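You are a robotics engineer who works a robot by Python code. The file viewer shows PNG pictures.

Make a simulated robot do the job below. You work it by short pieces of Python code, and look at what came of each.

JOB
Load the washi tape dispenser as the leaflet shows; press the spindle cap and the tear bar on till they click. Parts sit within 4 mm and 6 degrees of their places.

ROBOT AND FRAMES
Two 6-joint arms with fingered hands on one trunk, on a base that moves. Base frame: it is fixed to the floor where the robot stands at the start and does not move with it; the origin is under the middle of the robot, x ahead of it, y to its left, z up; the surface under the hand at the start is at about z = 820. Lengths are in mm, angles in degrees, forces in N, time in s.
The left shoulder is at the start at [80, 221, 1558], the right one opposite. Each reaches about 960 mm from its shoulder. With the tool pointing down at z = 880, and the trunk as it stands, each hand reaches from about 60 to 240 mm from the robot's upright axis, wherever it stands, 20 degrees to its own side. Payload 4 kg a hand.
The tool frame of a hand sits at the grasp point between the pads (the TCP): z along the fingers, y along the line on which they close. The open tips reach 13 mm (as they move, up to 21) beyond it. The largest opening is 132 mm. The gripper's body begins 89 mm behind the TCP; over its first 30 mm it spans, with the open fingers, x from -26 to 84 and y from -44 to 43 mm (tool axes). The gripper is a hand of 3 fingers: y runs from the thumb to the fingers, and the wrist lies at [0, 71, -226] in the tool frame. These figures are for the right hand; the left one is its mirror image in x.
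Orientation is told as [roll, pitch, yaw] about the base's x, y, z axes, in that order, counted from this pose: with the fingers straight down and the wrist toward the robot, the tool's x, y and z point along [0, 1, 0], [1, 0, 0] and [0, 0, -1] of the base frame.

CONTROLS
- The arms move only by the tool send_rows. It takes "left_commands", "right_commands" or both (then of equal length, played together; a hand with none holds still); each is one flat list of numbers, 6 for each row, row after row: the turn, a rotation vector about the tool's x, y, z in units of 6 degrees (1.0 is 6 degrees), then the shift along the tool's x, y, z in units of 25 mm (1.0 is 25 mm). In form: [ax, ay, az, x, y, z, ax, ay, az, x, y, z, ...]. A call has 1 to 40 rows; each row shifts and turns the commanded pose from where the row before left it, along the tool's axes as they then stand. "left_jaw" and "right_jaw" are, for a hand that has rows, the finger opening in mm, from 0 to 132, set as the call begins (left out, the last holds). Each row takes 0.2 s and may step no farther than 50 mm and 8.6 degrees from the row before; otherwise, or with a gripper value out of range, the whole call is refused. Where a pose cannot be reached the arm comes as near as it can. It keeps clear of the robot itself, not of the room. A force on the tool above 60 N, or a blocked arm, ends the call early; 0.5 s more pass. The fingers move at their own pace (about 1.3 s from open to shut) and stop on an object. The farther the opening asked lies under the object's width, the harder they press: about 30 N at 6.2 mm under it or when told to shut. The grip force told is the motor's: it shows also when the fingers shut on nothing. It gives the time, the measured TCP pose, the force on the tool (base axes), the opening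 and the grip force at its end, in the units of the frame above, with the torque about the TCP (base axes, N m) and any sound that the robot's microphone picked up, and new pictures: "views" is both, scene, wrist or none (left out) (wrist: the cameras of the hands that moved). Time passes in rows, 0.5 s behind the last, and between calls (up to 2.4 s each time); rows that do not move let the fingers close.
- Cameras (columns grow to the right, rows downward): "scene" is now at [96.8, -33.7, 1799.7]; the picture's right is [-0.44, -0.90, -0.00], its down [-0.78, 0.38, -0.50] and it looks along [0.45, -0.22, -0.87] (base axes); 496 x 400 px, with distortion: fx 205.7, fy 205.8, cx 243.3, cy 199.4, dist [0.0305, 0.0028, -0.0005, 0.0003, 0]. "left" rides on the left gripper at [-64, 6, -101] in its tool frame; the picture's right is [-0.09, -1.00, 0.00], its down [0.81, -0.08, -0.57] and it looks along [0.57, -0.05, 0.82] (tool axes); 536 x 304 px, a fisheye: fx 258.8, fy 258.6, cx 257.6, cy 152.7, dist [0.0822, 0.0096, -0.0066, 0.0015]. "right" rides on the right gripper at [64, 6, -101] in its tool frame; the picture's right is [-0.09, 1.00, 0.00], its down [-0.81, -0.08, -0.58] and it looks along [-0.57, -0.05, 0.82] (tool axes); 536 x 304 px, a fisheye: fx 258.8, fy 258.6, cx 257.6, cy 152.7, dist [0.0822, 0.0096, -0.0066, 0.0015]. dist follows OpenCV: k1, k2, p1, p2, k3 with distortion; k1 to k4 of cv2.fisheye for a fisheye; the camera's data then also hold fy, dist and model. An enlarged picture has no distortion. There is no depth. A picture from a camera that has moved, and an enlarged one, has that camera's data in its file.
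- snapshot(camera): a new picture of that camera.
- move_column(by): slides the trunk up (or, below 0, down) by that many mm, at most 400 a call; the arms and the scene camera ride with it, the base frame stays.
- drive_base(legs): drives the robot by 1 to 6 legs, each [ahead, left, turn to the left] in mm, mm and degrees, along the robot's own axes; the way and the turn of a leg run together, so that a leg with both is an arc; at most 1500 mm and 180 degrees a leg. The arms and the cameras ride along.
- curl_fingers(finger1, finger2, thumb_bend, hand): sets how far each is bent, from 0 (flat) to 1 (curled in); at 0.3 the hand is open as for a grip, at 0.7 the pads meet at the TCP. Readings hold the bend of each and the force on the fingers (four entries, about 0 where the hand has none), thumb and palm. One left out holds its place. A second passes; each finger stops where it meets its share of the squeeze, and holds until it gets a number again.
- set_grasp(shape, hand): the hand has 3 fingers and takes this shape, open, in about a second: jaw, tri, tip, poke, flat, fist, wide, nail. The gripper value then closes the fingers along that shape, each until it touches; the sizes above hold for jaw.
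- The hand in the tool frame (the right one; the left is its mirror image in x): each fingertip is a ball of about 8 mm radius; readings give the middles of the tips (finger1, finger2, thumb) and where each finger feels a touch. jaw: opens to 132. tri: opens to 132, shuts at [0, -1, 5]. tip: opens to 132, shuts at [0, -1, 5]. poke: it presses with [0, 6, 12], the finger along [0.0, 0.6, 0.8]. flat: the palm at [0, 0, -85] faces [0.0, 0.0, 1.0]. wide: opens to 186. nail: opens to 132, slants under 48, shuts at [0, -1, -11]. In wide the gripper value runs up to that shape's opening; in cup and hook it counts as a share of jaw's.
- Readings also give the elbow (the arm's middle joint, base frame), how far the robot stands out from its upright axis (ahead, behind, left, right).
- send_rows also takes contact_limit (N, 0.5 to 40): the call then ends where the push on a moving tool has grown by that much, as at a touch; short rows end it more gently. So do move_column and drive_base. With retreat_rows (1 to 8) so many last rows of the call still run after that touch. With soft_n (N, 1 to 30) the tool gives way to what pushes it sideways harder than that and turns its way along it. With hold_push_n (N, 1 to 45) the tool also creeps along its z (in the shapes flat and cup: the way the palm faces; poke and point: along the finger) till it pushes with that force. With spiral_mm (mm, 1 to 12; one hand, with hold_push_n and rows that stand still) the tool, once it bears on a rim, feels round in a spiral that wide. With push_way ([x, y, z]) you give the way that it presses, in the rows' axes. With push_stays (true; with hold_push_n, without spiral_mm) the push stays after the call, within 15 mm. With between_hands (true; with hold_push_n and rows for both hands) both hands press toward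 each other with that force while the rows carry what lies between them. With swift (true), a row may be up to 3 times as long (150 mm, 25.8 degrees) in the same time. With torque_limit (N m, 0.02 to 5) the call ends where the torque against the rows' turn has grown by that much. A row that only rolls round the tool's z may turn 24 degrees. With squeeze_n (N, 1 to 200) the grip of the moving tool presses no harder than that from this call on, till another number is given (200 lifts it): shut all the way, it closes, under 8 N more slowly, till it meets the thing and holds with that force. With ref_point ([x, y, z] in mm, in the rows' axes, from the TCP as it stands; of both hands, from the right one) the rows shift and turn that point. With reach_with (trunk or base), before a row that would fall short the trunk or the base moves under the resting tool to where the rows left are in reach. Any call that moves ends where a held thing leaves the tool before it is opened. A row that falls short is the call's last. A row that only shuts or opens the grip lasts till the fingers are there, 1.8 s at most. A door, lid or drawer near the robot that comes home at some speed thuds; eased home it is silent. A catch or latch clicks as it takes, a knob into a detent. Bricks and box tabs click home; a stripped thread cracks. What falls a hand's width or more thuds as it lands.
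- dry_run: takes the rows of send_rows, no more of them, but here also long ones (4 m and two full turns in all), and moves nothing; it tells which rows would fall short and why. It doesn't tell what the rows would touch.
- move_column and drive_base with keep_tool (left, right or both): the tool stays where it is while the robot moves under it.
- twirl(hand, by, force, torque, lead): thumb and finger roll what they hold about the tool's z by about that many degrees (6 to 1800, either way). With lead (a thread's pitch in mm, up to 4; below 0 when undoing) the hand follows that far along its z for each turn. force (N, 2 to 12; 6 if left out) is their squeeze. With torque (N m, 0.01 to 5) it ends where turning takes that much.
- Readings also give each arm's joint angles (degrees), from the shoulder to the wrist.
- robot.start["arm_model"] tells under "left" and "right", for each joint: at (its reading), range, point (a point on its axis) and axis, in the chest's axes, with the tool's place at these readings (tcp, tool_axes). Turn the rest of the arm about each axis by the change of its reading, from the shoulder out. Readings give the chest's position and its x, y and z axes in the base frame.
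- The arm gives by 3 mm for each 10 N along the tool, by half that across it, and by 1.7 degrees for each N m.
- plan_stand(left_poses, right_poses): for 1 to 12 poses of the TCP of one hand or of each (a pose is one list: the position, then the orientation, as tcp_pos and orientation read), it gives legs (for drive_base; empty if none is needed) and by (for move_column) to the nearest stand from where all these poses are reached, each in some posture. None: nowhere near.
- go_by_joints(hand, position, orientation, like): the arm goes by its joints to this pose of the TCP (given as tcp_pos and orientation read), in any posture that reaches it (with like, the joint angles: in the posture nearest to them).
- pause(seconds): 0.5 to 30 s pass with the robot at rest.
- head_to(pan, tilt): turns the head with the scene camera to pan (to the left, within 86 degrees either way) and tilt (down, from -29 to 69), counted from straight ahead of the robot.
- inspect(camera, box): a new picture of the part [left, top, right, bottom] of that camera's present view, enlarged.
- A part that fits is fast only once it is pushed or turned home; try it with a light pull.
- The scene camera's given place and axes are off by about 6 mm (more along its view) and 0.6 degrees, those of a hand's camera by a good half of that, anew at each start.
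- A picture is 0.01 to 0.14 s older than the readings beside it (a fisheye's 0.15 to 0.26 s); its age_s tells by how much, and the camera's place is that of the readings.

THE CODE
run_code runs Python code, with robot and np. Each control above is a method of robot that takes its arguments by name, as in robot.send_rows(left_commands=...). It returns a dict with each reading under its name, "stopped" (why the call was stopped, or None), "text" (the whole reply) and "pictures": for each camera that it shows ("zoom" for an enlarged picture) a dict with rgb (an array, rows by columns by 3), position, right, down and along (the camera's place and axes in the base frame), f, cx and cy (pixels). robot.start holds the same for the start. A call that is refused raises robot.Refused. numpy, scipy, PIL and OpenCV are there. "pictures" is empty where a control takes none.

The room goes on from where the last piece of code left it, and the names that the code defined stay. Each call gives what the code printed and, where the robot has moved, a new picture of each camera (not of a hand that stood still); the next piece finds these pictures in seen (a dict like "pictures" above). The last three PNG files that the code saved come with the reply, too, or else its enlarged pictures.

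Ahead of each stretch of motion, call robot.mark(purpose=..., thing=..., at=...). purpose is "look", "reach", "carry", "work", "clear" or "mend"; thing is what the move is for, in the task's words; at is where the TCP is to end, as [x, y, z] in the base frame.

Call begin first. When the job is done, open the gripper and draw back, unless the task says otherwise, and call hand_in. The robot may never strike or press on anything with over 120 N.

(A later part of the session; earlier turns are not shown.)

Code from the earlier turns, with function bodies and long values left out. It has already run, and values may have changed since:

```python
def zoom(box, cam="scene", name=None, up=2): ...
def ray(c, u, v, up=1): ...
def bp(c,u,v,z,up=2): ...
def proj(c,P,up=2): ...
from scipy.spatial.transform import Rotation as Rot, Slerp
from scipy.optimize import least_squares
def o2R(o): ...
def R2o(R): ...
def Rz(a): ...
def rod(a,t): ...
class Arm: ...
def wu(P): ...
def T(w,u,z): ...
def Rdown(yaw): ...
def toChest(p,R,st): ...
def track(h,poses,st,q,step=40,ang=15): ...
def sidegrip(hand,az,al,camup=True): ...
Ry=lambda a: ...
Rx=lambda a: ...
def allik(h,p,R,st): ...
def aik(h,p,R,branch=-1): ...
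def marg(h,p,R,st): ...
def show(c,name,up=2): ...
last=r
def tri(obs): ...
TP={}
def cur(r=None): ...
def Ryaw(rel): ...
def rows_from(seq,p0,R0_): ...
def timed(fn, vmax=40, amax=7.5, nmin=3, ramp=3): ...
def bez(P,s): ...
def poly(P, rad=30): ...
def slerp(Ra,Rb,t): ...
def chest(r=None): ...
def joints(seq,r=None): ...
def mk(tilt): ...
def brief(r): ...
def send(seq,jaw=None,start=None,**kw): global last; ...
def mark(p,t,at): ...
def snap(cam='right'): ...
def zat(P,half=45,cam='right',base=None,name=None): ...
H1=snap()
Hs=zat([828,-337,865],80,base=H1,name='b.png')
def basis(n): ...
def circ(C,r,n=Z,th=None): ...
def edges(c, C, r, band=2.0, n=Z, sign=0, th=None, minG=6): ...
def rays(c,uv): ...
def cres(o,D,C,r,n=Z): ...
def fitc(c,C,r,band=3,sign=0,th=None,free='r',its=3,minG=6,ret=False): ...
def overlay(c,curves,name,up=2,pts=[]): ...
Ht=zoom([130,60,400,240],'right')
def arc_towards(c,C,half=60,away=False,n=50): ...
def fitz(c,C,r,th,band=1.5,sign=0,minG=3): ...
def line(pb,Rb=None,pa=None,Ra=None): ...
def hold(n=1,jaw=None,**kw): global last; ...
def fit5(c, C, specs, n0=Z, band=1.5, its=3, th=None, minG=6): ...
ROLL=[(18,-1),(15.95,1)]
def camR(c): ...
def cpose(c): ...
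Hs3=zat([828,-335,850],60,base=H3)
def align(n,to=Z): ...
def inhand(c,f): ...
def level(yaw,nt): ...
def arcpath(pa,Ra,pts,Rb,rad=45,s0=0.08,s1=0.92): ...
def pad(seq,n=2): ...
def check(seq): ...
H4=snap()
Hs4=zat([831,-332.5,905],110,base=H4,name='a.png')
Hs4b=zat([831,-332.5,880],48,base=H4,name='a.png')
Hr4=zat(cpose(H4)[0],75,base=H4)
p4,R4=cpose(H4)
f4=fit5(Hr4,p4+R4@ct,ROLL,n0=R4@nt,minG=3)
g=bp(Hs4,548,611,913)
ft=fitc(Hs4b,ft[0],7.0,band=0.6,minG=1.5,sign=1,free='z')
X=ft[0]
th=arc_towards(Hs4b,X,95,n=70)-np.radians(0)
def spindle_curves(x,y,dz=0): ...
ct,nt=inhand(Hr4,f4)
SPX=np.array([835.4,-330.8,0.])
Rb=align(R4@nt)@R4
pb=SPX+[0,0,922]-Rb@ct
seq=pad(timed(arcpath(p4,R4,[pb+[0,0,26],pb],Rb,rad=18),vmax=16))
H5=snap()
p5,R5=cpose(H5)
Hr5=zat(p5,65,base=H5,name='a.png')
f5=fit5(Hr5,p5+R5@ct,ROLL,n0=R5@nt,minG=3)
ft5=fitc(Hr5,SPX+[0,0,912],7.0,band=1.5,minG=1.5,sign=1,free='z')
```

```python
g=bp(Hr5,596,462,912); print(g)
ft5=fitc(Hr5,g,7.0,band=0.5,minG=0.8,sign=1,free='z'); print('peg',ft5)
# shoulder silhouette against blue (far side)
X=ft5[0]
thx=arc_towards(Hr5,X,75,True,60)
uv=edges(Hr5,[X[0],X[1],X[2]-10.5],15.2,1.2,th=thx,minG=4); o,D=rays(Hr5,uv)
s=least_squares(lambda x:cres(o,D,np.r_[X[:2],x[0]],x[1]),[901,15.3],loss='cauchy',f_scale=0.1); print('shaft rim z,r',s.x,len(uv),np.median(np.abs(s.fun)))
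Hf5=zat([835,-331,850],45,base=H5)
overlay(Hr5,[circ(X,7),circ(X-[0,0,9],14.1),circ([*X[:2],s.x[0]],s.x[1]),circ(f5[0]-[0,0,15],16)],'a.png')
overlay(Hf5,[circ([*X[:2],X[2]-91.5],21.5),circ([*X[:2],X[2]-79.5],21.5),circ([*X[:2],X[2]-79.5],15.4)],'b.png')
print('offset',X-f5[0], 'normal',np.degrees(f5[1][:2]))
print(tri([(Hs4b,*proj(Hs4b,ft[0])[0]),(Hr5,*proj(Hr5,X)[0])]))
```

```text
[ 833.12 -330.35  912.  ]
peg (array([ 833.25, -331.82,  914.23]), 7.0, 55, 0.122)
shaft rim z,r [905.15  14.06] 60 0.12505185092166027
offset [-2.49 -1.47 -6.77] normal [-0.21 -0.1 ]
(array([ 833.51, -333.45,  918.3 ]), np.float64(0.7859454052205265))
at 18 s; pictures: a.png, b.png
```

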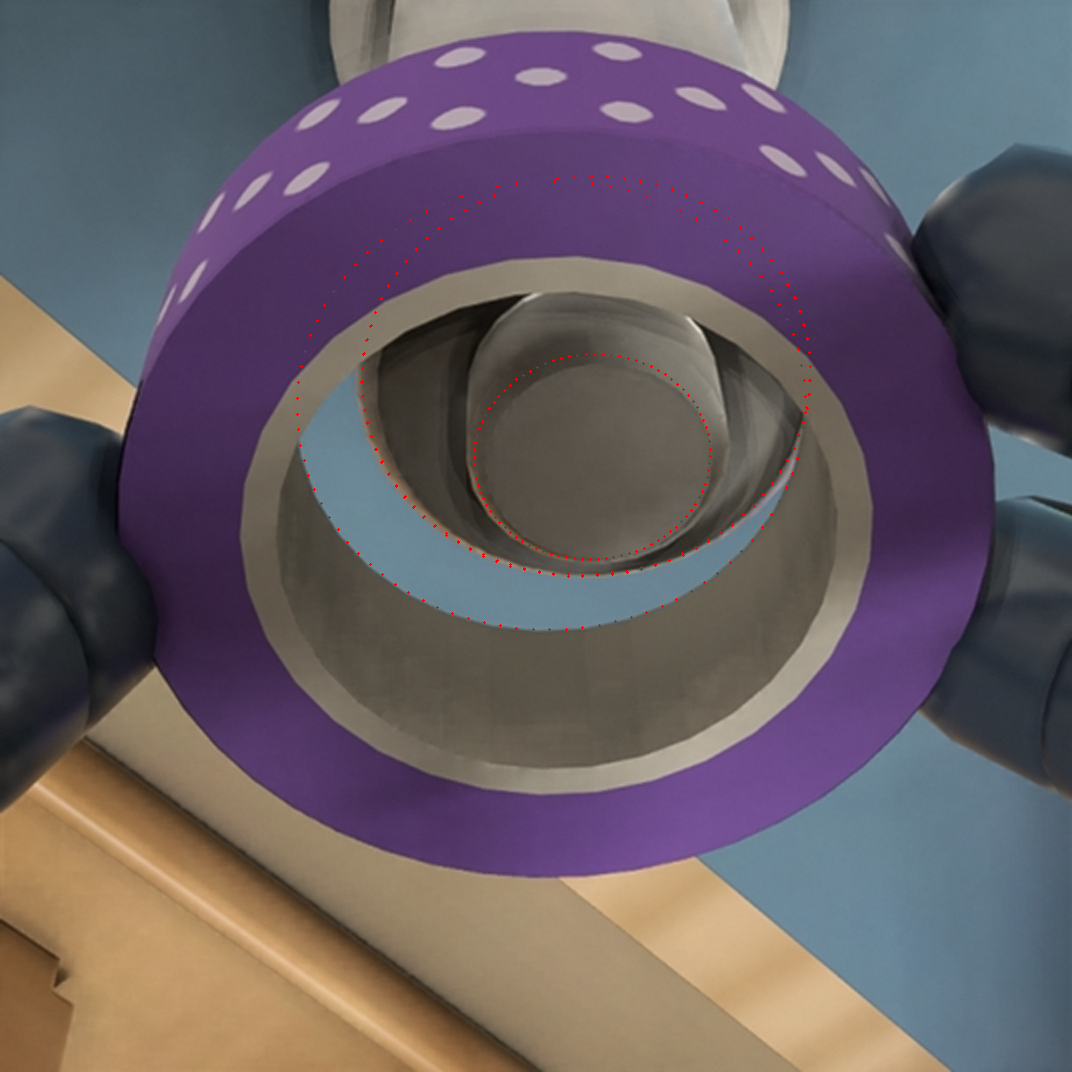

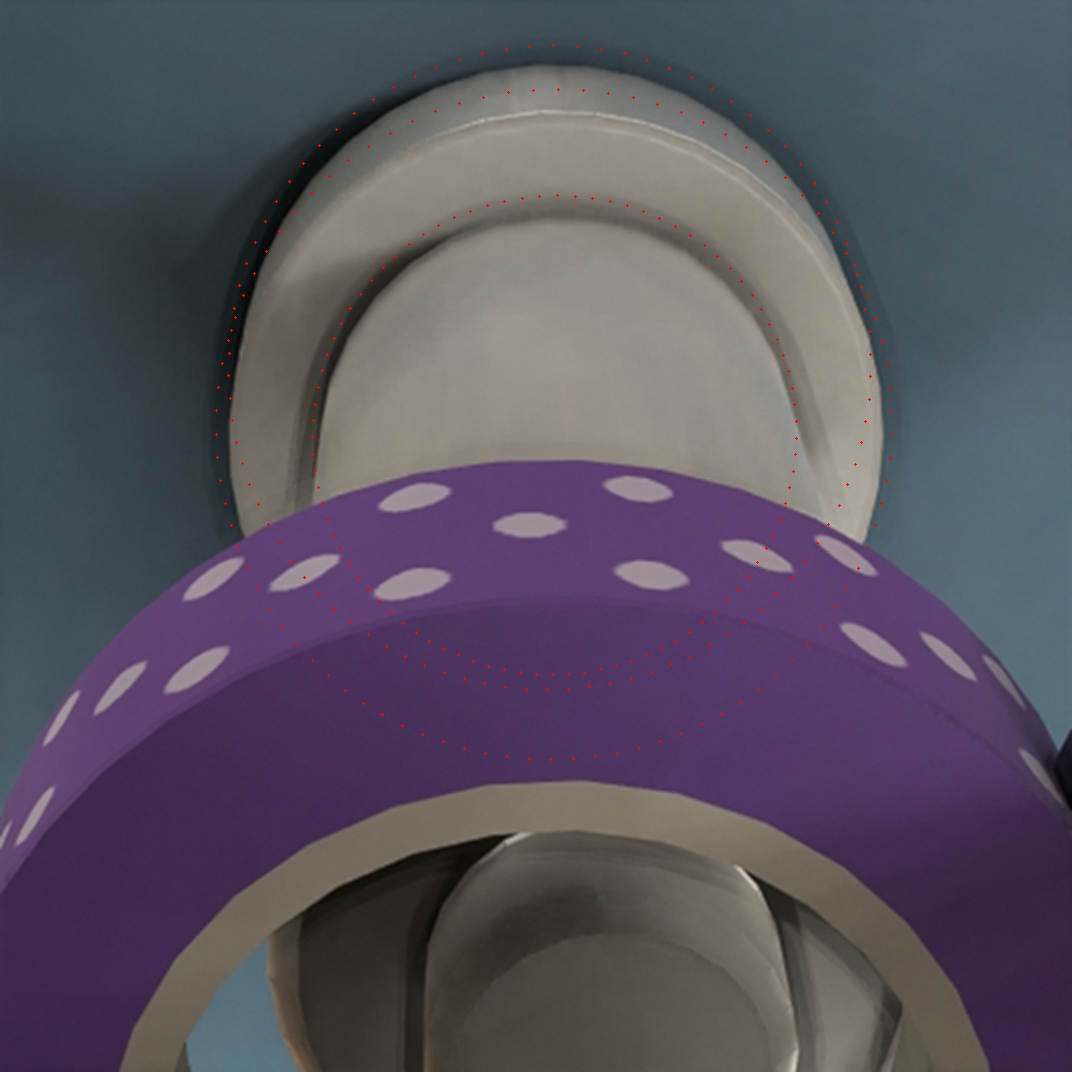

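```python
def rest(s=0.5):
    global last
    r=robot.pause(seconds=s); last=r; brief(r); return r
r=rest(0.5)
H6=snap(); p6,R6=cpose(H6); print(p6,R2o(R6))
Hr6=zat(p6,65,base=H6); Hf6=zat([835,-331,850],45,base=H6)
def flange_fit(c,X,r=21.5,zb=820,band=2):
    X=np.array([X[0],X[1],zb],float)
    for k in range(3):
        uv=edges(c,X,r,band if k==0 else 0.7,sign=-1,th=arc_towards(c,X,80,n=70),minG=2); o,D=rays(c,uv)
        s=least_squares(lambda x:cres(o,D,x,r),X,loss='cauchy',f_scale=0.1); X=s.x
    return X,np.median(np.abs(s.fun))
for c in (Hs4b,Hf5,Hf6): print('flange',flange_fit(c,[834,-330.5]))
d=np.abs(Hr6['rgb'].astype(int)-Hr5['rgb'].astype(int)); print(Hr5['cx'],Hr6['cx'],Hr5['cy'],Hr6['cy'],d.mean())
def enh(c,lo,hi):
    c=dict(c); c['rgb']=np.clip((c['rgb'].astype(float)-lo)*255/(hi-lo),0,255); return c
Hk6=zat([833,-330,910],45,base=H6)
show(enh(Hk6,50,160),'a.png')
```

```text
t 18.6 stopped None 
 tcp [836.4, -332.2, 921.0] ori [0.2, -1.3, 175.9] F [-0.1, 0.5, 0.2] T [0.01, 0.0, 0.01] 
 width 43.8 grip 11.8 tips [[11.9, 30.1, 5.0], [-12.4, 29.1, 4.3], [-0.1, -29.1, 2.7]] ff [5.4, 4.9, 0.0, 0.0, 10.2, 0.0] 
 q [8.9, 3.3, 0.0, 86.8, 21.4, -57.0, 143.8] chest [458.8, 130.8, 1556.5]
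  > right_mean force: [-0.13, -0.11, -0.3]
  > right_touch: [[8.6, 24.7, 5.0], [-10.4, 24.0, 4.1], [-0.2, -22.5, 3.4]]
[ 836.69 -330.72  920.2 ] [  0.25  -1.32 175.78]
flange (array([ 836.39, -330.37,  817.58]), np.float64(0.022014492568244393))
flange (array([ 833.45, -329.18,  815.85]), np.float64(0.02038176486163401))
flange (array([ 833.3 , -330.48,  815.75]), np.float64(0.022207248765823806))
274.6 274.6 316.6 316.6 9.078254947278532
at 19 s; pictures: scene, a.png
```

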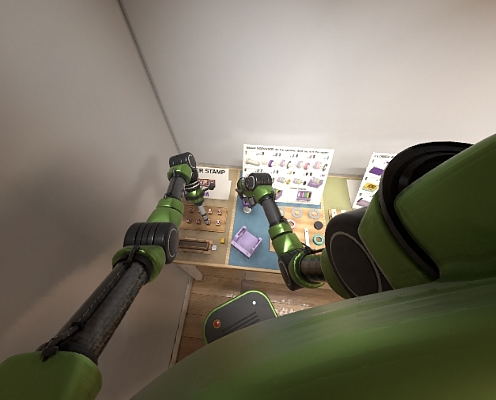

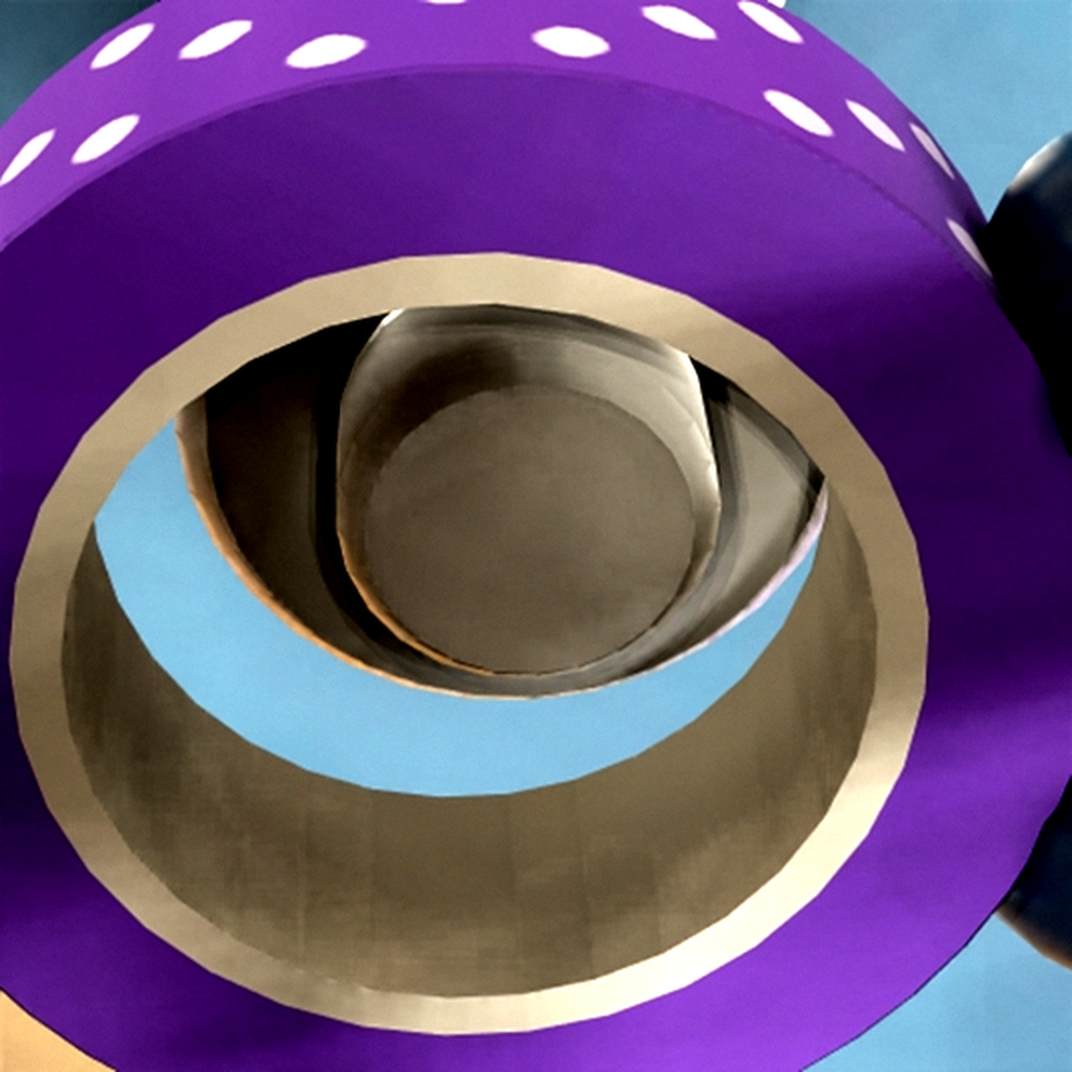

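```python
Xf,_=flange_fit(Hf6,[833.2,-331.5],r=21); print('flange',Xf)
Hk6e=enh(Hk6,50,160)
g=bp(Hk6,530,530,912.5); fp=fitc(Hk6e,g,6.8,band=0.3,minG=1.5); print(g,fp)
f6=fit5(Hr6,p6+R6@ct,ROLL,n0=R6@nt,minG=3); print('roll',f6)
o,d=ray(Hk6,*proj(Hk6,fp[0],1)[0]); 
for z in (910,911,912,913): print(z,o+d*(z-o[2])/d[2], fp[1]*(z-o[2])/(fp[0][2]-o[2]))
Xf4,_=flange_fit(Hs4b,[835.4,-331.5],r=21); o,d=ray(Hs4b,*proj(Hs4b,ft[0],1)[0]); print(Xf4)
for z in (912,913,914,915): print(z,o+d*(z-o[2])/d[2], 7*(z-o[2])/(ft[0][2]-o[2]))
overlay(Hk6e,[circ(fp[0],fp[1])],'a.png')
```

```text
flange [ 833.17 -331.96  820.55]
[ 832.8  -331.89  912.5 ] (array([ 832.88, -331.65,  912.5 ]), np.float64(6.87), 90, 0.091)
roll (array([ 835.74, -330.64,  921.01]), array([-0., -0.,  1.]), 171, 0.033)
910 [ 832.99 -330.23  910.  ] 7.027424381301558
911 [ 832.94 -330.8   911.  ] 6.964454628780935
912 [ 832.89 -331.37  912.  ] 6.901484876260311
913 [ 832.85 -331.94  913.  ] 6.838515123739689
[ 835.4  -331.71  823.29]
912 [ 835.81 -330.39  912.  ] 6.979180416745115
913 [ 835.53 -330.77  913.  ] 6.932960678885876
914 [ 835.26 -331.15  914.  ] 6.886740941026637
915 [ 834.98 -331.53  915.  ] 6.840521203167397
at 19 s; pictures: a.png
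```

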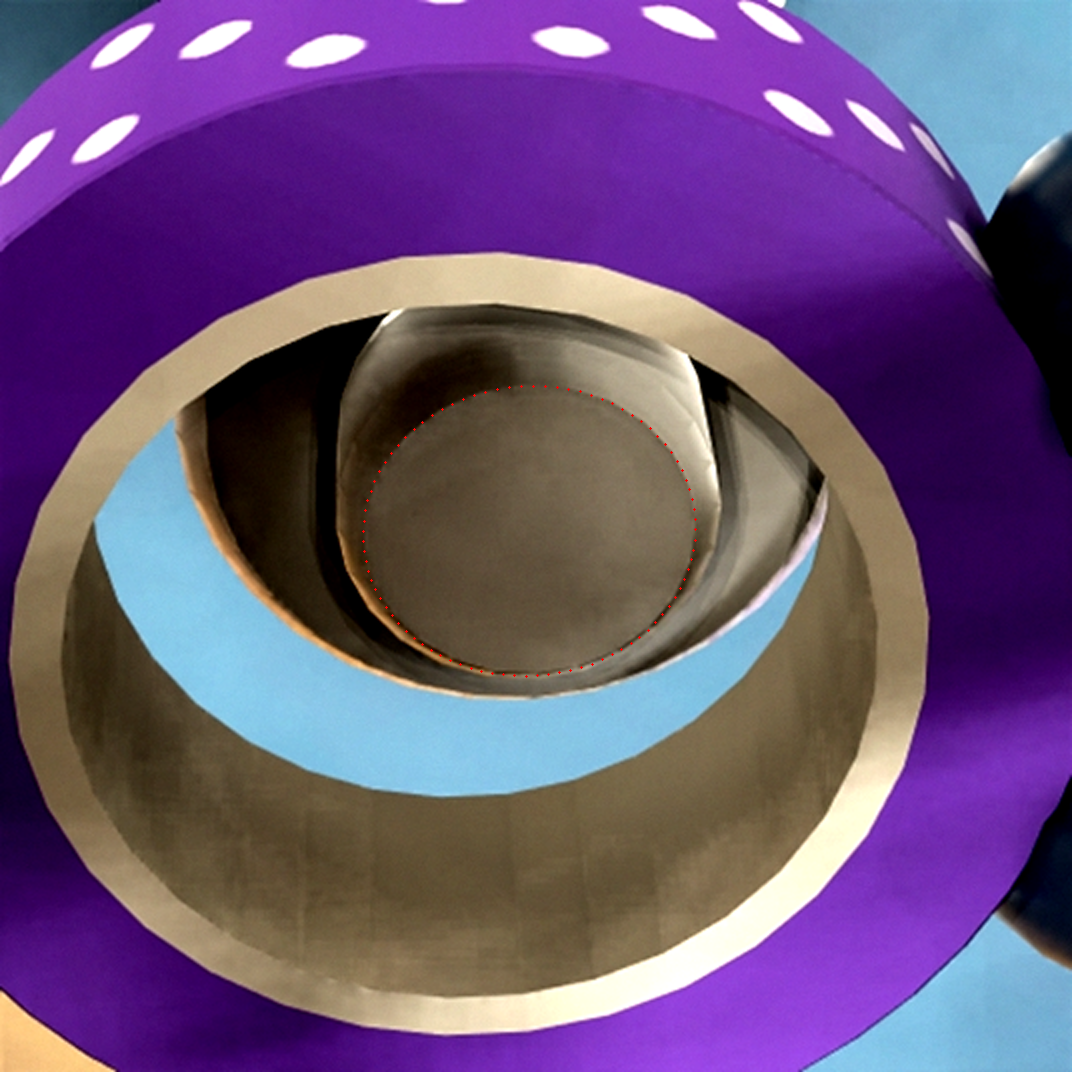

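```python
def shifts(ds,R=None,**kw):
    # base-frame shifts, one per row, no turning
    global last
    R=cur()[1] if R is None else R
    rows=[]
    for d in ds: rows+=[0.,0.,0.]+[float(x) for x in R.T@np.array(d,float)/25]
    jaw=kw.pop('jaw',None)
    if jaw is not None: kw['right_jaw']=float(jaw)
    r=robot.send_rows(right_commands=rows,**kw); last=r; brief(r); return r
d=np.array([-2.8,-1.15,0])
ds=[d,[0,0,-1],[0,0,-2],[0,0,-3]]+[[0,0,-5]]*12+[[0,0,-3]]*2+[[0,0,-2]]*2
print(np.sum(ds,0))
mark("carry","purple washi roll",[834,-332,847])
r=shifts(ds,R6,contact_limit=3)
```

```text
[ -2.8   -1.15 -76.  ]
t 23.3 stopped stopped in row 20 (right hand): the force on the tool changed by as much as was asked; the commanded pose now lies on the row's line, as far along as the tool got 
 tcp [833.2, -333.1, 847.0] ori [0.2, -1.3, 175.9] F [-0.3, 0.2, 1.6] T [0.0, -0.09, -0.03] 
 width 43.8 grip 12.1 tips [[12.3, 29.0, 4.2], [-12.5, 28.1, 4.1], [-0.1, -29.8, 3.2]] ff [5.9, 5.4, 0.0, 0.1, 10.8, 0.0] 
 q [9.4, 5.8, 0.0, 71.5, 25.9, -45.4, 136.6] chest [458.9, 130.7, 1556.5]
  > right_touch: [[9.4, 24.5, 3.6], [-9.8, 22.2, 4.0], [0.1, -24.5, 3.8]]
  > right joints allow a turn about the tool's z of: [20.0, -140.0]
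  > stopped in row 20 (right hand): the force on the tool changed by as much as was asked; the commanded pose now lies on the row's line, as far along as the tool got
at 23 s; pictures: scene, right
```

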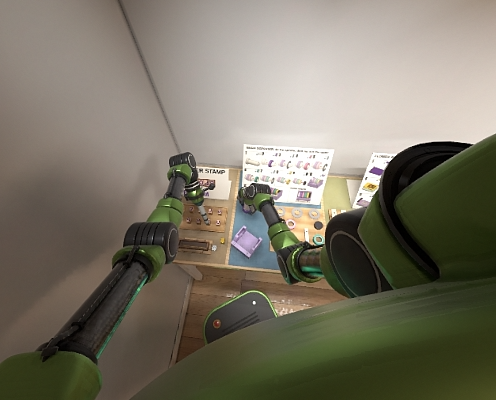

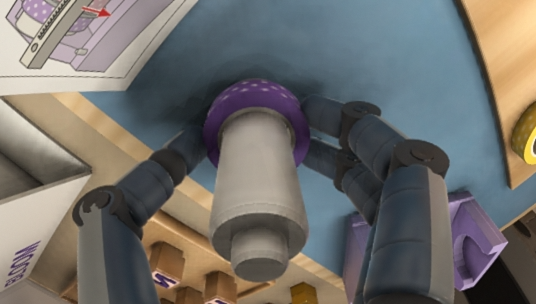

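```python
def toolpt(c,u,v,x,up=2):
    p,R=cpose(c); o,d=ray(c,u,v,up); o=R.T@(o-p); d=R.T@d; return o+d*(x-o[0])/d[0]
print('f1 DIP',toolpt(Ht,985,382,21),'f2 DIP',toolpt(Ht,925,560,-3))
print('f1 PIP',toolpt(H1,450,155,24,1),'thumb PIP',toolpt(H1,82,207,12,1),'thumb DIP',toolpt(Ht,100,590,3))
c0=robot.start['pictures']['right']
print('open132: f1 DIP',toolpt(c0,421,111,21,1),'f1 PIP',toolpt(c0,446,160,24,1))
OBJ=dict(s1=[691.7,-427.9,840,28],pink=[609.1,-401.8,842,25],yel=[625,-298.4,842,25])
off=np.array([5.4,3.4,0])
OBJ['s2']=[*(TP['s2']+off)[:2],840,28]; OBJ['s3']=[*(TP['s3']+off)[:2],840,28]; OBJ['cap']=[*(TP['cap']+off)[:2],841,21]
OBJ['teal']=[*(np.array([456.3,-420.9,0])+off)[:2],842,25]
print(OBJ)
```

```text
f1 DIP [ 21.    50.29 -17.15] f2 DIP [ -3.    49.66 -13.96]
f1 PIP [ 24.    55.56 -51.59] thumb PIP [ 12.   -56.84 -50.07] thumb DIP [  3.   -46.21 -15.92]
open132: f1 DIP [ 21.    64.99 -19.84] f1 PIP [ 24.    52.93 -53.51]
{'s1': [691.7, -427.9, 840, 28], 'pink': [609.1, -401.8, 842, 25], 'yel': [625, -298.4, 842, 25], 's2': [np.float64(617.6260044337239), np.float64(-477.0238091670129), 840, 28], 's3': [np.float64(544.3138153027103), np.float64(-525.4516043946804), 840, 28], 'cap': [np.float64(499.1300550289717), np.float64(-485.2032483478888), 841, 21], 'teal': [np.float64(461.7), np.float64(-417.5), 842, 25]}
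at 23 s; pictures: none, as the robot has not moved
```

```python
def best():
    c=snap(); p,R=cpose(c); p2,R2=cur(); return (p+p2)/2,slerp(R,R2,0.5)
TILT=Rot.from_rotvec([np.radians(1.0),0,0]).as_matrix()
def Rgrasp(yaw):
    return level(yaw,np.array([0,0.02,-1.])/np.linalg.norm([0,0.02,-1.]))
def release_and_reach(name,tgt,yaw,thing,jaw=66,ztop=940):
    pa,Ra=best()
    mark("clear",thing[0],[pa[0],pa[1],ztop])
    hold(1,jaw=jaw)
    Rb=Rgrasp(yaw); pb=np.array(tgt,float)-0.8*Rb[:,1]
    top=np.array([pa[0],pa[1],ztop]); dirn=(pb-top)*[1,1,0]; L=np.linalg.norm(dirn); dirn/=L
    pts=[top,top+dirn*min(95,L*0.55)-[0,0,2],np.array([pb[0],pb[1],pb[2]+42]),pb]
    path=poly([pa]+pts,26)
    tot=sum(np.linalg.norm(a-b) for a,b in zip([pa]+pts[:-1],pts)); s0=(ztop-pa[2])/tot; s1_=1-40/tot
    fn=lambda s:(path(s),slerp(Ra,Rb,float(np.clip((s-s0)/(s1_-s0),0,1))))
    seq=timed(fn,vmax=30,ramp=4); seq=pad(seq,3); check(seq)
    mark("reach",thing[1],pb)
    r=send(seq,start=(pa,Ra)); return pb,Rb
pb,Rb=release_and_reach('s1',[691.7,-427.9,851],-128,("purple washi roll","first spacer"))
H7=snap(); p7,R7=cpose(H7); print(pb,p7)
Hr7=zat([691.7,-427.9,840],75,base=H7,name='a.png')
SPC=[(28.1,0),(15.9,0)]
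f=fitc(Hr7,[691.7,-427.9,840],15.9,band=4,free='xy'); f7=fit5(Hr7,f[0],SPC,band=1.2); print(f7)
```

```text
t 24.4 stopped None 
 tcp [832.9, -333.0, 846.6] ori [0.2, -1.4, 175.9] F [-0.8, 0.8, -0.6] T [-0.02, 0.01, -0.01] 
 width 64.6 grip 0.1 tips [[12.0, 39.6, 5.4], [-12.0, 40.1, 5.5], [-0.1, -42.2, 4.0]] ff [0.1, 0.0, 0.0, 0.0, 0.1, 0.0] 
 q [9.4, 5.8, 0.0, 71.4, 25.9, -45.4, 136.6] chest [458.8, 130.8, 1556.5]
  > right_mean force: [-0.11, -0.1, 0.55]
  > right joints allow a turn about the tool's z of: [20.0, -140.0]
rows 17 margins [ 72.43  65.32  53.62 127.23  49.06  29.15] err 0.004430461442267858 min|q6| 46.70507033848215
t 27.9 stopped None 
 tcp [691.9, -428.5, 851.0] ori [0.1, -1.3, 176.3] F [-0.1, 0.2, 0.7] T [0.0, 0.0, 0.0] 
 width 65.8 grip 0.0 tips [[12.0, 39.6, 5.4], [-11.5, 40.4, 6.5], [-0.1, -42.2, 4.0]] ff [0.1, 0.1, 0.0, 0.1, 0.0, 0.0] 
 q [34.6, 1.5, 0.0, 77.0, 36.8, -59.9, 110.4] chest [458.2, 130.5, 1556.5]
  > right_mean force: [-0.13, 0.19, -0.21]
  > right joints allow a turn about the tool's z of: [40.0, -300.0]
[ 692.5  -427.96  850.98] [ 693.07 -428.89  850.78]
(array([ 690.94, -427.13,  840.66]), array([-0., -0.,  1.]), 153, 0.038)
at 28 s; pictures: scene, right, a.png
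```

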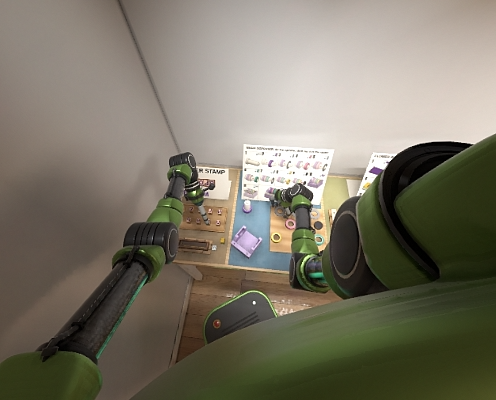

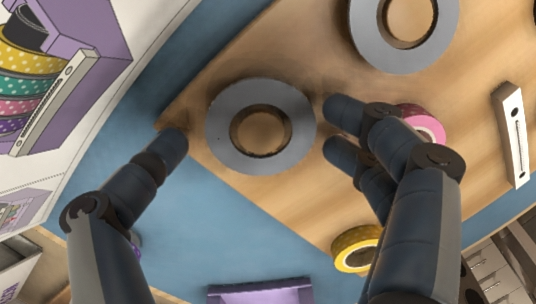

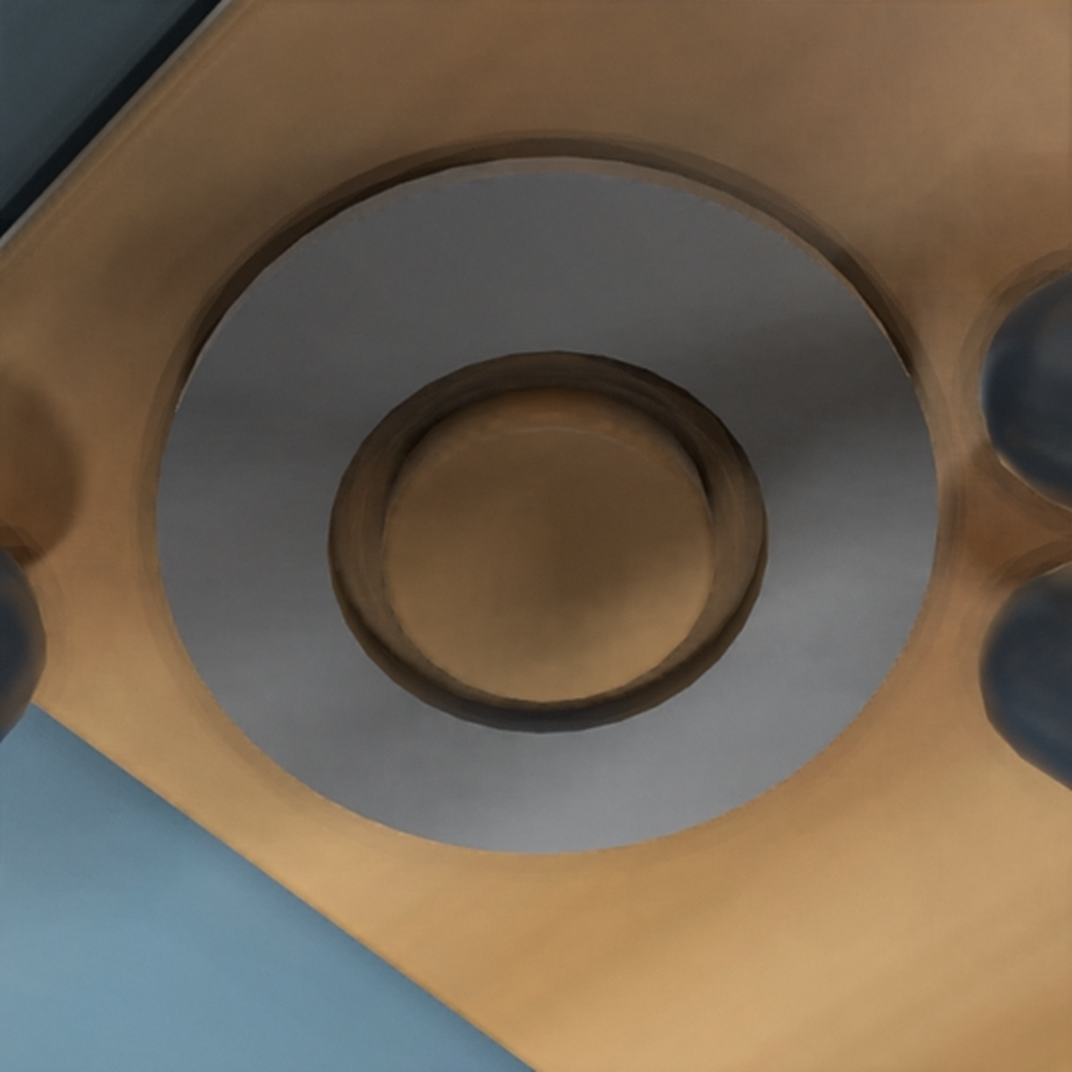

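```python
def final_grasp(c,C,want,sq,jaw):
    p,R=cpose(c); d=np.array(C)-R@np.array(want)-p; print('move',d)
    dl=d*[1,1,0]; dz=d*[0,0,1]
    r=shifts([dl*0.7+dz*0.3,dl*0.3+dz*0.45,dz*0.25],R,contact_limit=3)
    if r['stopped']: return r
    return hold(1,jaw=jaw,squeeze_n=sq)
r=final_grasp(H7,f7[0],[0,0.8,2.4],9,40)
H8=snap(); p8,R8=cpose(H8)
Hr8=zat(p8+R8@[0,1,2.4],75,base=H8,name='a.png')
f=fitc(Hr8,p8+R8@[0,1,2.4],15.9,band=2,free='xy'); f8=fit5(Hr8,f[0],SPC,band=1.2); print(f8,inhand(Hr8,f8))
```

```text
move [-1.28  1.71 -7.74]
t 29.0 stopped None 
 tcp [691.2, -427.4, 842.7] ori [0.1, -1.3, 176.3] F [1.0, -0.1, 0.1] T [0.0, 0.01, -0.02] 
 width 65.8 grip 0.1 tips [[12.0, 39.6, 5.4], [-11.5, 40.4, 6.5], [-0.1, -42.2, 4.0]] ff [0.0, 0.1, 0.0, 0.0, 0.1, 0.1] 
 q [34.6, 1.5, 0.0, 75.8, 37.2, -58.9, 109.6] chest [458.3, 130.5, 1556.5]
  > right joints allow a turn about the tool's z of: [40.0, -300.0]
t 30.1 stopped None 
 tcp [691.2, -427.2, 842.6] ori [0.1, -1.3, 176.3] F [0.4, -0.1, -0.2] T [-0.01, 0.01, -0.05] 
 width 49.6 grip 8.9 tips [[11.6, 32.7, 5.0], [-12.6, 32.1, 4.0], [0.6, -33.9, 2.9]] ff [4.6, 3.5, 0.1, 0.0, 7.7, 0.0] 
 q [34.6, 1.5, 0.0, 75.8, 37.3, -58.9, 109.6] chest [458.3, 130.5, 1556.5]
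  > right_mean force: [-0.01, -0.15, 0.12]
  > right_touch: [[8.4, 26.9, 5.3], [-9.4, 25.8, 5.4], [0.3, -26.8, 2.6]]
  > right joints allow a turn about the tool's z of: [40.0, -300.0]
(array([ 692.01, -426.76,  841.79]), array([-0.  , -0.03,  1.  ]), 145, 0.046) (array([-0.21,  0.03,  1.81]), array([ 0.03,  0.02, -1.  ]))
at 30 s; pictures: scene, right, a.png
```

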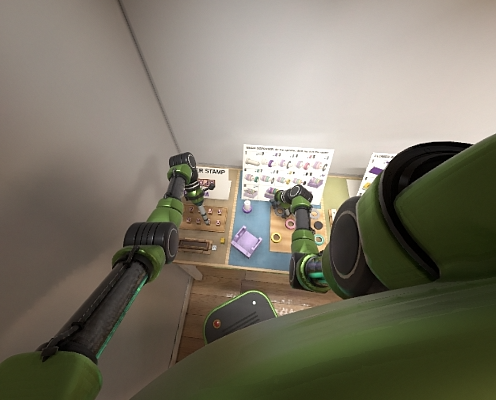

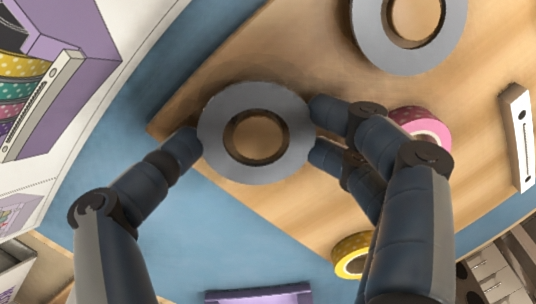

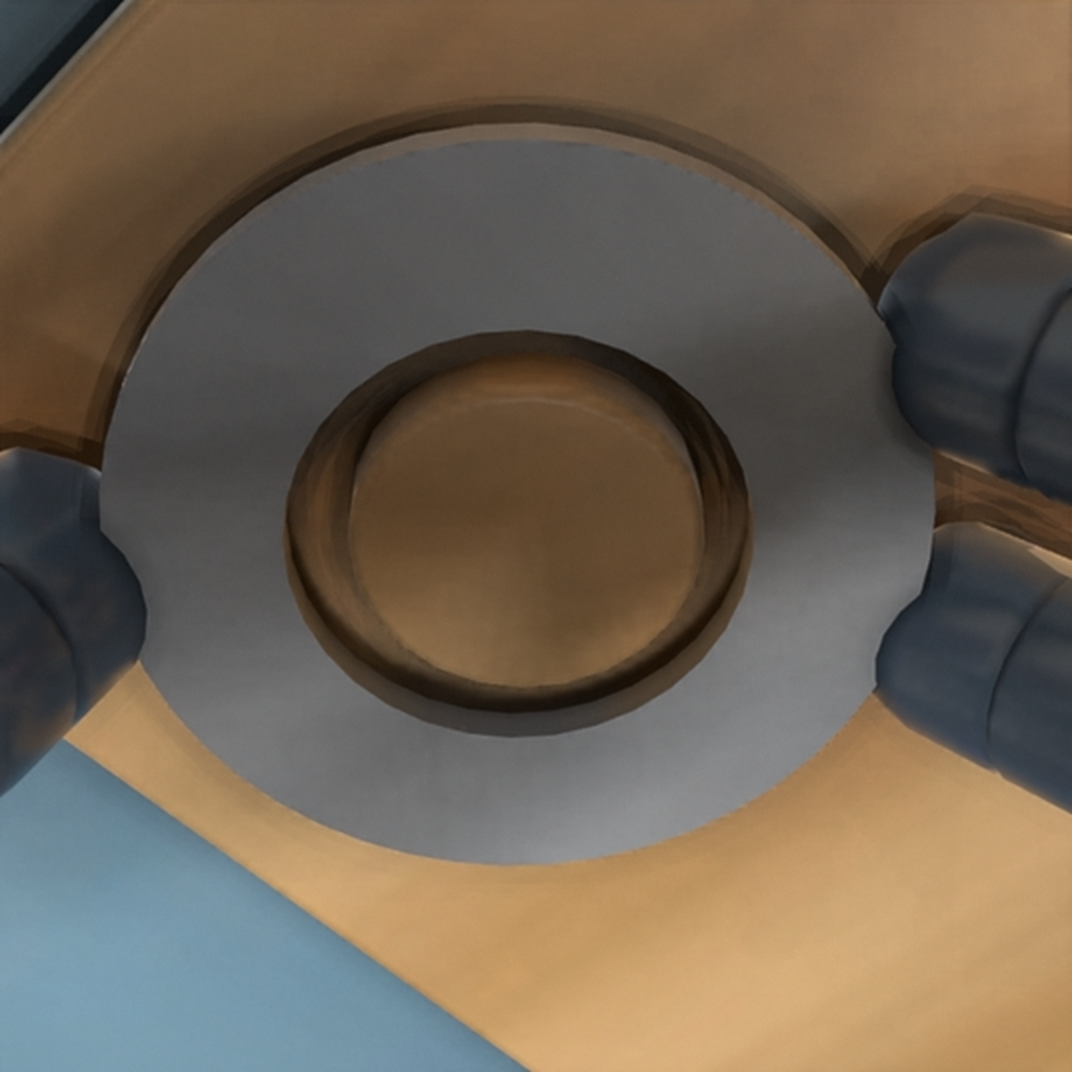

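```python
SPX=np.array([832.6,-332.2,0.])
def carry_to_tip(ct,nt,ztop_ring,thing,zfinal,yaw=-128,zc=946):
    pa,Ra=best()
    Rb=level(yaw,nt); pb=SPX+[0,0,ztop_ring]-Rb@ct
    top=np.array([pb[0],pb[1],zc]); dirn=(top-pa)*[1,1,0]; L=np.linalg.norm(dirn); dirn/=L
    pts=[pa+[0,0,55],top-dirn*min(80,L*0.5)-[0,0,3],top,pb]
    P=[pa]+pts
    # corner radii: generous first, tight over the tip
    path=poly(P,22)
    tot=sum(np.linalg.norm(a-b) for a,b in zip(P[:-1],P[1:])); s0=18/tot; s1_=1-50/tot
    fn=lambda s:(path(s),slerp(Ra,Rb,float(np.clip((s-s0)/(s1_-s0),0,1))))
    # speed profile: slow at start and end
    seq=timed(fn,vmax=30,ramp=5); seq=pad(seq,4); check(seq)
    mark("carry",thing,[SPX[0],SPX[1],zfinal])
    r=send(seq,start=(pa,Ra)); return pb,Rb
ct,nt=inhand(Hr8,f8)
pb,Rb=carry_to_tip(ct,nt,911.5,"first spacer",853)
H9=snap(); p9,R9=cpose(H9); print(pb,p9)
Hr9=zat(p9+R9@ct,72,base=H9,name='a.png')
f9=fit5(Hr9,p9+R9@ct,SPC,n0=R9@nt,band=1.0,minG=3); print(f9,inhand(Hr9,f9))
```

```text
rows 17 margins [ 72.52  64.93  52.45 127.27  49.04  27.76] err 0.003039312786520595 min|q6| 55.534660472028136
t 33.6 stopped None 
 tcp [831.9, -332.3, 912.5] ori [1.5, -1.1, 175.9] F [-0.2, -0.1, 0.4] T [0.0, 0.0, 0.0] 
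 width 49.6 grip 9.1 tips [[11.6, 32.7, 5.0], [-12.6, 32.1, 4.0], [0.6, -33.9, 2.9]] ff [4.6, 3.4, 0.1, 0.1, 7.8, 0.1] 
 q [8.8, 2.4, 0.0, 86.7, 20.9, -55.2, 143.1] chest [458.8, 130.8, 1556.5]
  > right_mean force: [0.13, 0.0, 0.02]
  > right_touch: [[8.5, 27.5, 5.0], [-10.3, 26.1, 5.7], [-0.2, -26.3, 2.3]]
  > right joints allow a turn about the tool's z of: [20.0, -120.0]
[ 832.66 -332.36  913.32] [ 833.09 -331.52  913.47]
(array([ 832.98, -331.35,  911.8 ]), array([-0.02,  0.01,  1.  ]), 158, 0.039) (array([-0.2 ,  0.09,  1.67]), array([ 0.02,  0.04, -1.  ]))
at 34 s; pictures: scene, right, a.png
```

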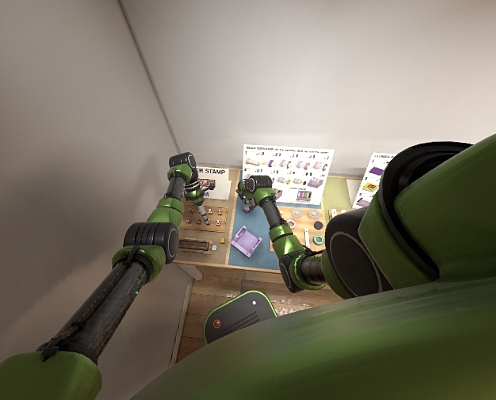

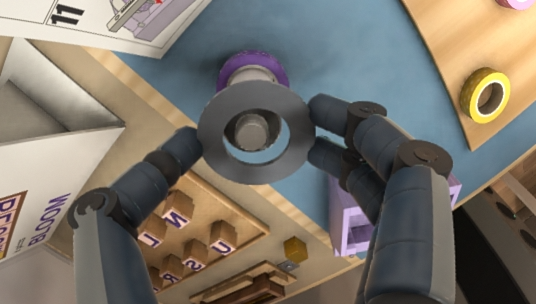

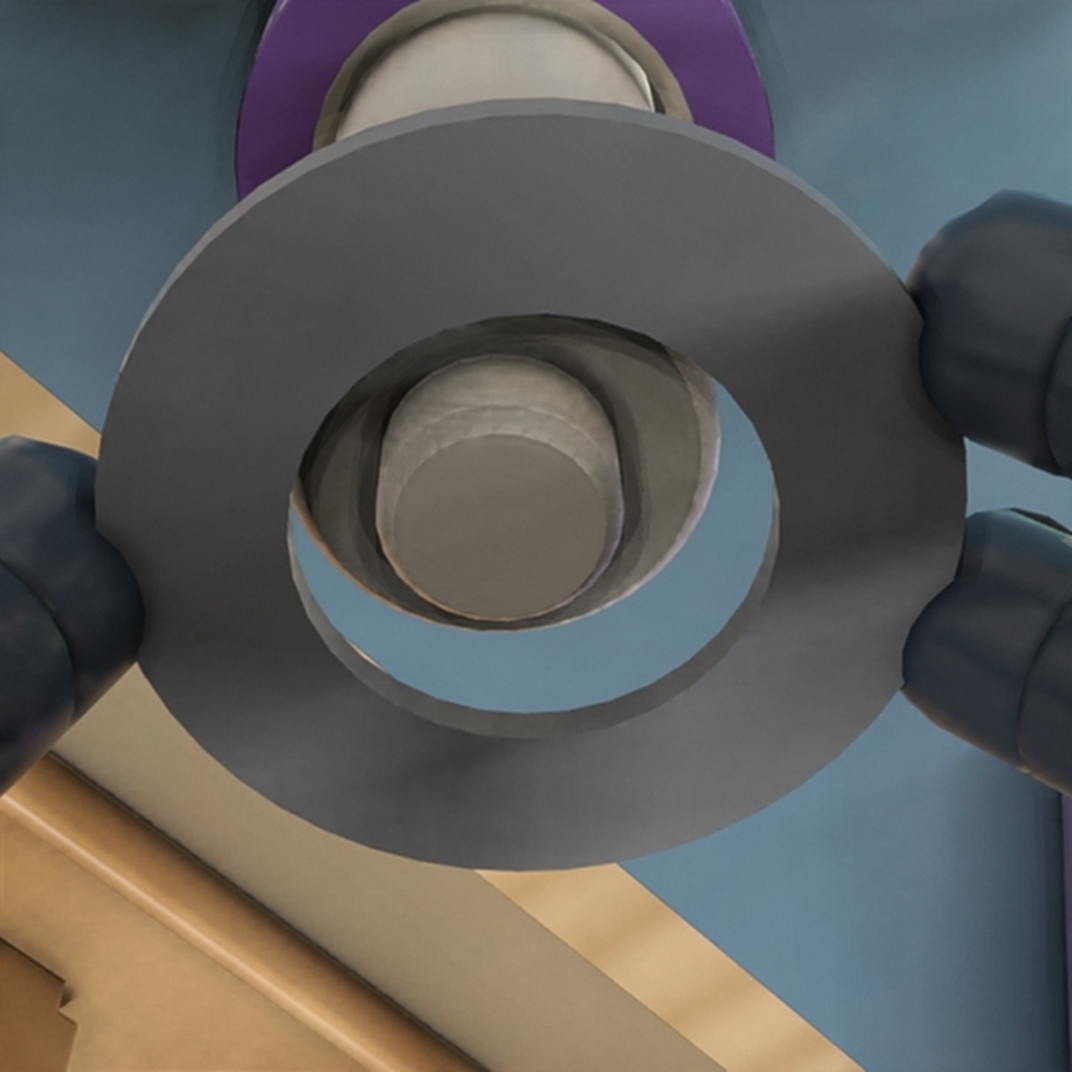

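```python
def pegfit(c,u,v,z0=912.5,name='b.png',ring=None):
    ce=enh(c,40,170)
    g=bp(c,u,v,z0)
    f=fitc(ce,g,6.85,band=0.4,minG=1.2,free='r',its=1)
    o=np.array(c['position']); C=o+(f[0]-o)*6.85/f[1]
    uv=edges(ce,C,6.85,0.25,minG=1.2); o,D=rays(c,uv)
    s=least_squares(lambda x:cres(o,D,x,6.85),C,loss='cauchy',f_scale=0.05); C=s.x
    cv=[circ(C,6.85),circ(C-[0,0,9],8),circ(C-[0,0,9],13.85),circ(C-[0,0,11],15.2)]
    if ring is not None: cv.append(circ(ring[0],15.9,ring[1]))
    overlay(ce,cv,name)
    print('peg',C,len(uv),np.median(np.abs(s.fun)).round(3)); return C
C=pegfit(Hr9,500,526,ring=f9); print('offset',C-f9[0],np.degrees(f9[1][:2]))
Hl9=zat([833,-332,848],45,base=H9,name='a.png')
f=fitc(Hl9,[C[0],C[1],847.5],24.85,band=1.5,th=arc_towards(Hl9,C,80,n=70),free='z',minG=2); print('roll below',f)
```

```text
peg [ 834.86 -333.69  913.83] 90 0.055
offset [ 1.88 -2.33  2.04] [-1.38  0.48]
roll below (array([ 834.39, -333.75,  842.59]), 24.85, 30, 0.127)
at 34 s; pictures: b.png, a.png
```

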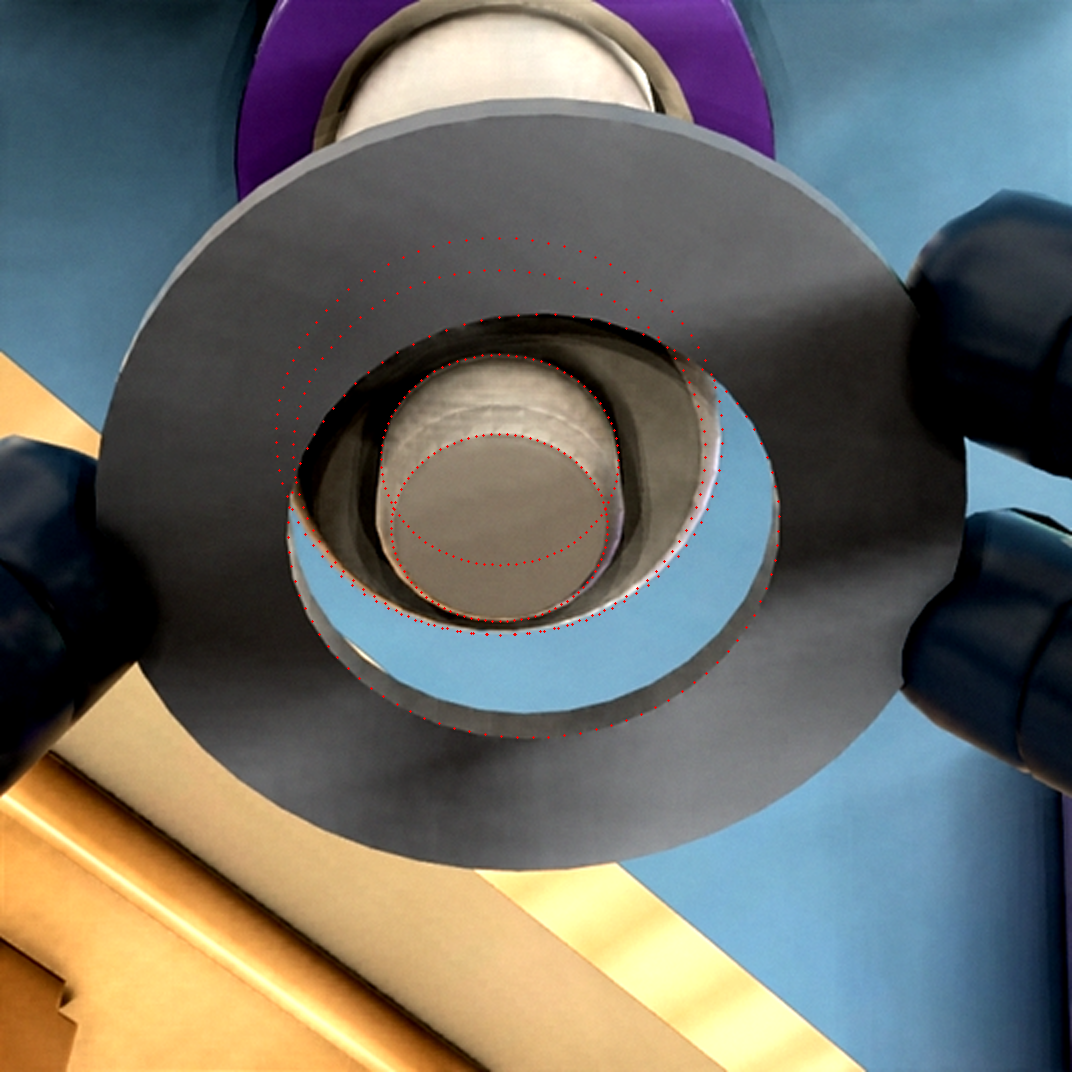

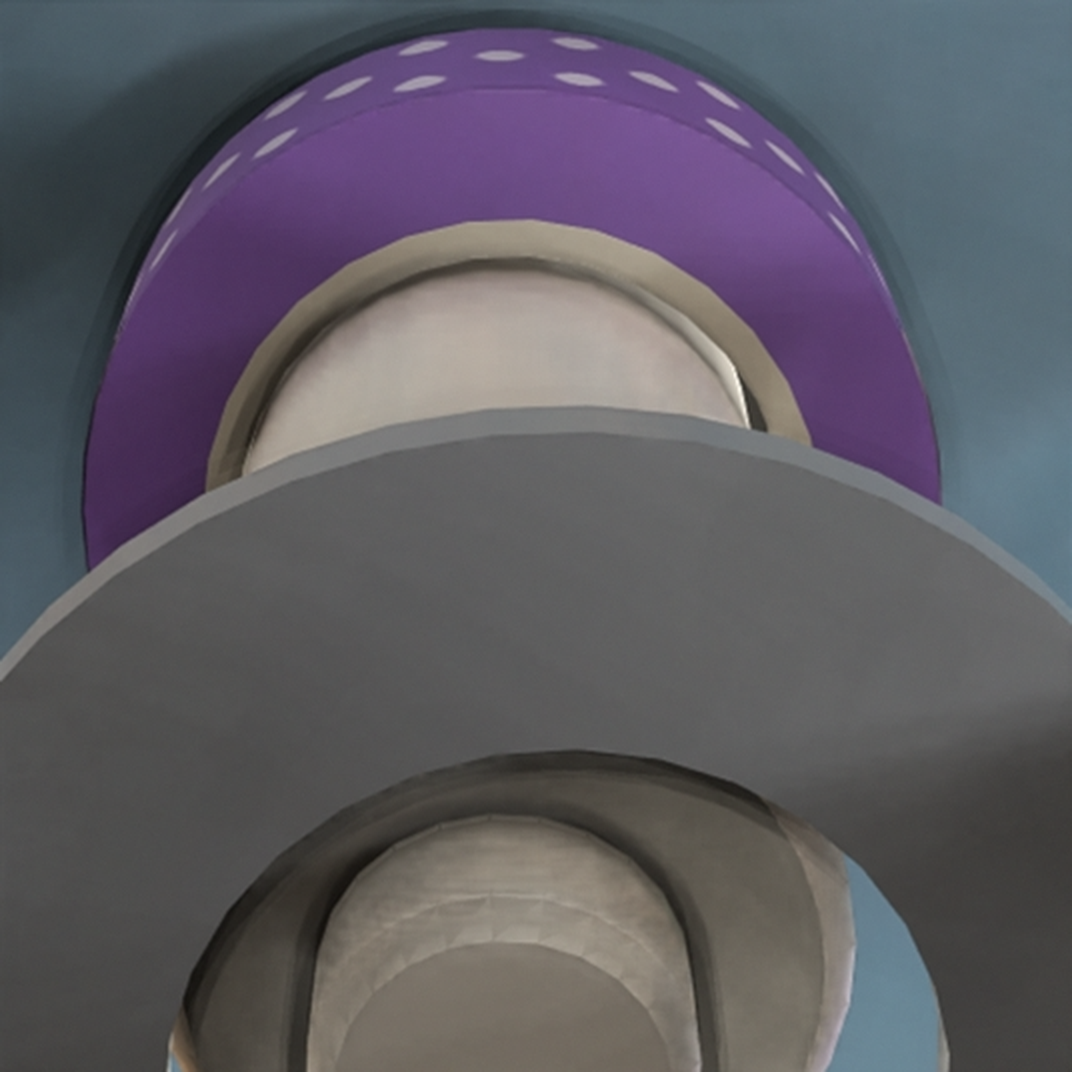

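```python
def slide_down(c,f,offxy,depth,limit=2.5,first=3):
    p,R=cpose(c); ct_,nt_=inhand(c,f)
    Rb=align(f[1])@R; C=f[0]+np.array([offxy[0],offxy[1],0])
    zs=[0,-1,-3,-6]; 
    while zs[-1]>-depth+10: zs.append(zs[-1]-5)
    while zs[-1]>-depth: zs.append(max(-depth,zs[-1]-2.5))
    seq=[(C+[0,0,z]-Rb@ct_,Rb) for z in zs]
    return send(seq,start=(p,R),contact_limit=limit)
r=slide_down(H9,f9,(1.85,-2.0),63.5)
```

```text
t 37.7 stopped None 
 tcp [834.4, -334.0, 851.0] ori [1.4, -2.4, 175.9] F [0.5, 0.3, 1.4] T [0.0, -0.07, 0.01] 
 width 44.6 grip 8.9 tips [[11.7, 29.2, 3.7], [-12.4, 28.7, 5.0], [0.2, -30.2, 3.5]] ff [3.7, 3.0, 0.0, 0.1, 7.4, 0.0] 
 q [8.6, 6.1, 0.0, 71.8, 23.1, -45.9, 138.6] chest [458.8, 130.9, 1556.5]
  > right_touch: [[9.0, 25.5, 3.0], [-9.4, 23.9, 3.5], [-0.4, -23.6, 3.3]]
  > right joints allow a turn about the tool's z of: [20.0, -130.0]
at 38 s; pictures: scene, right
```

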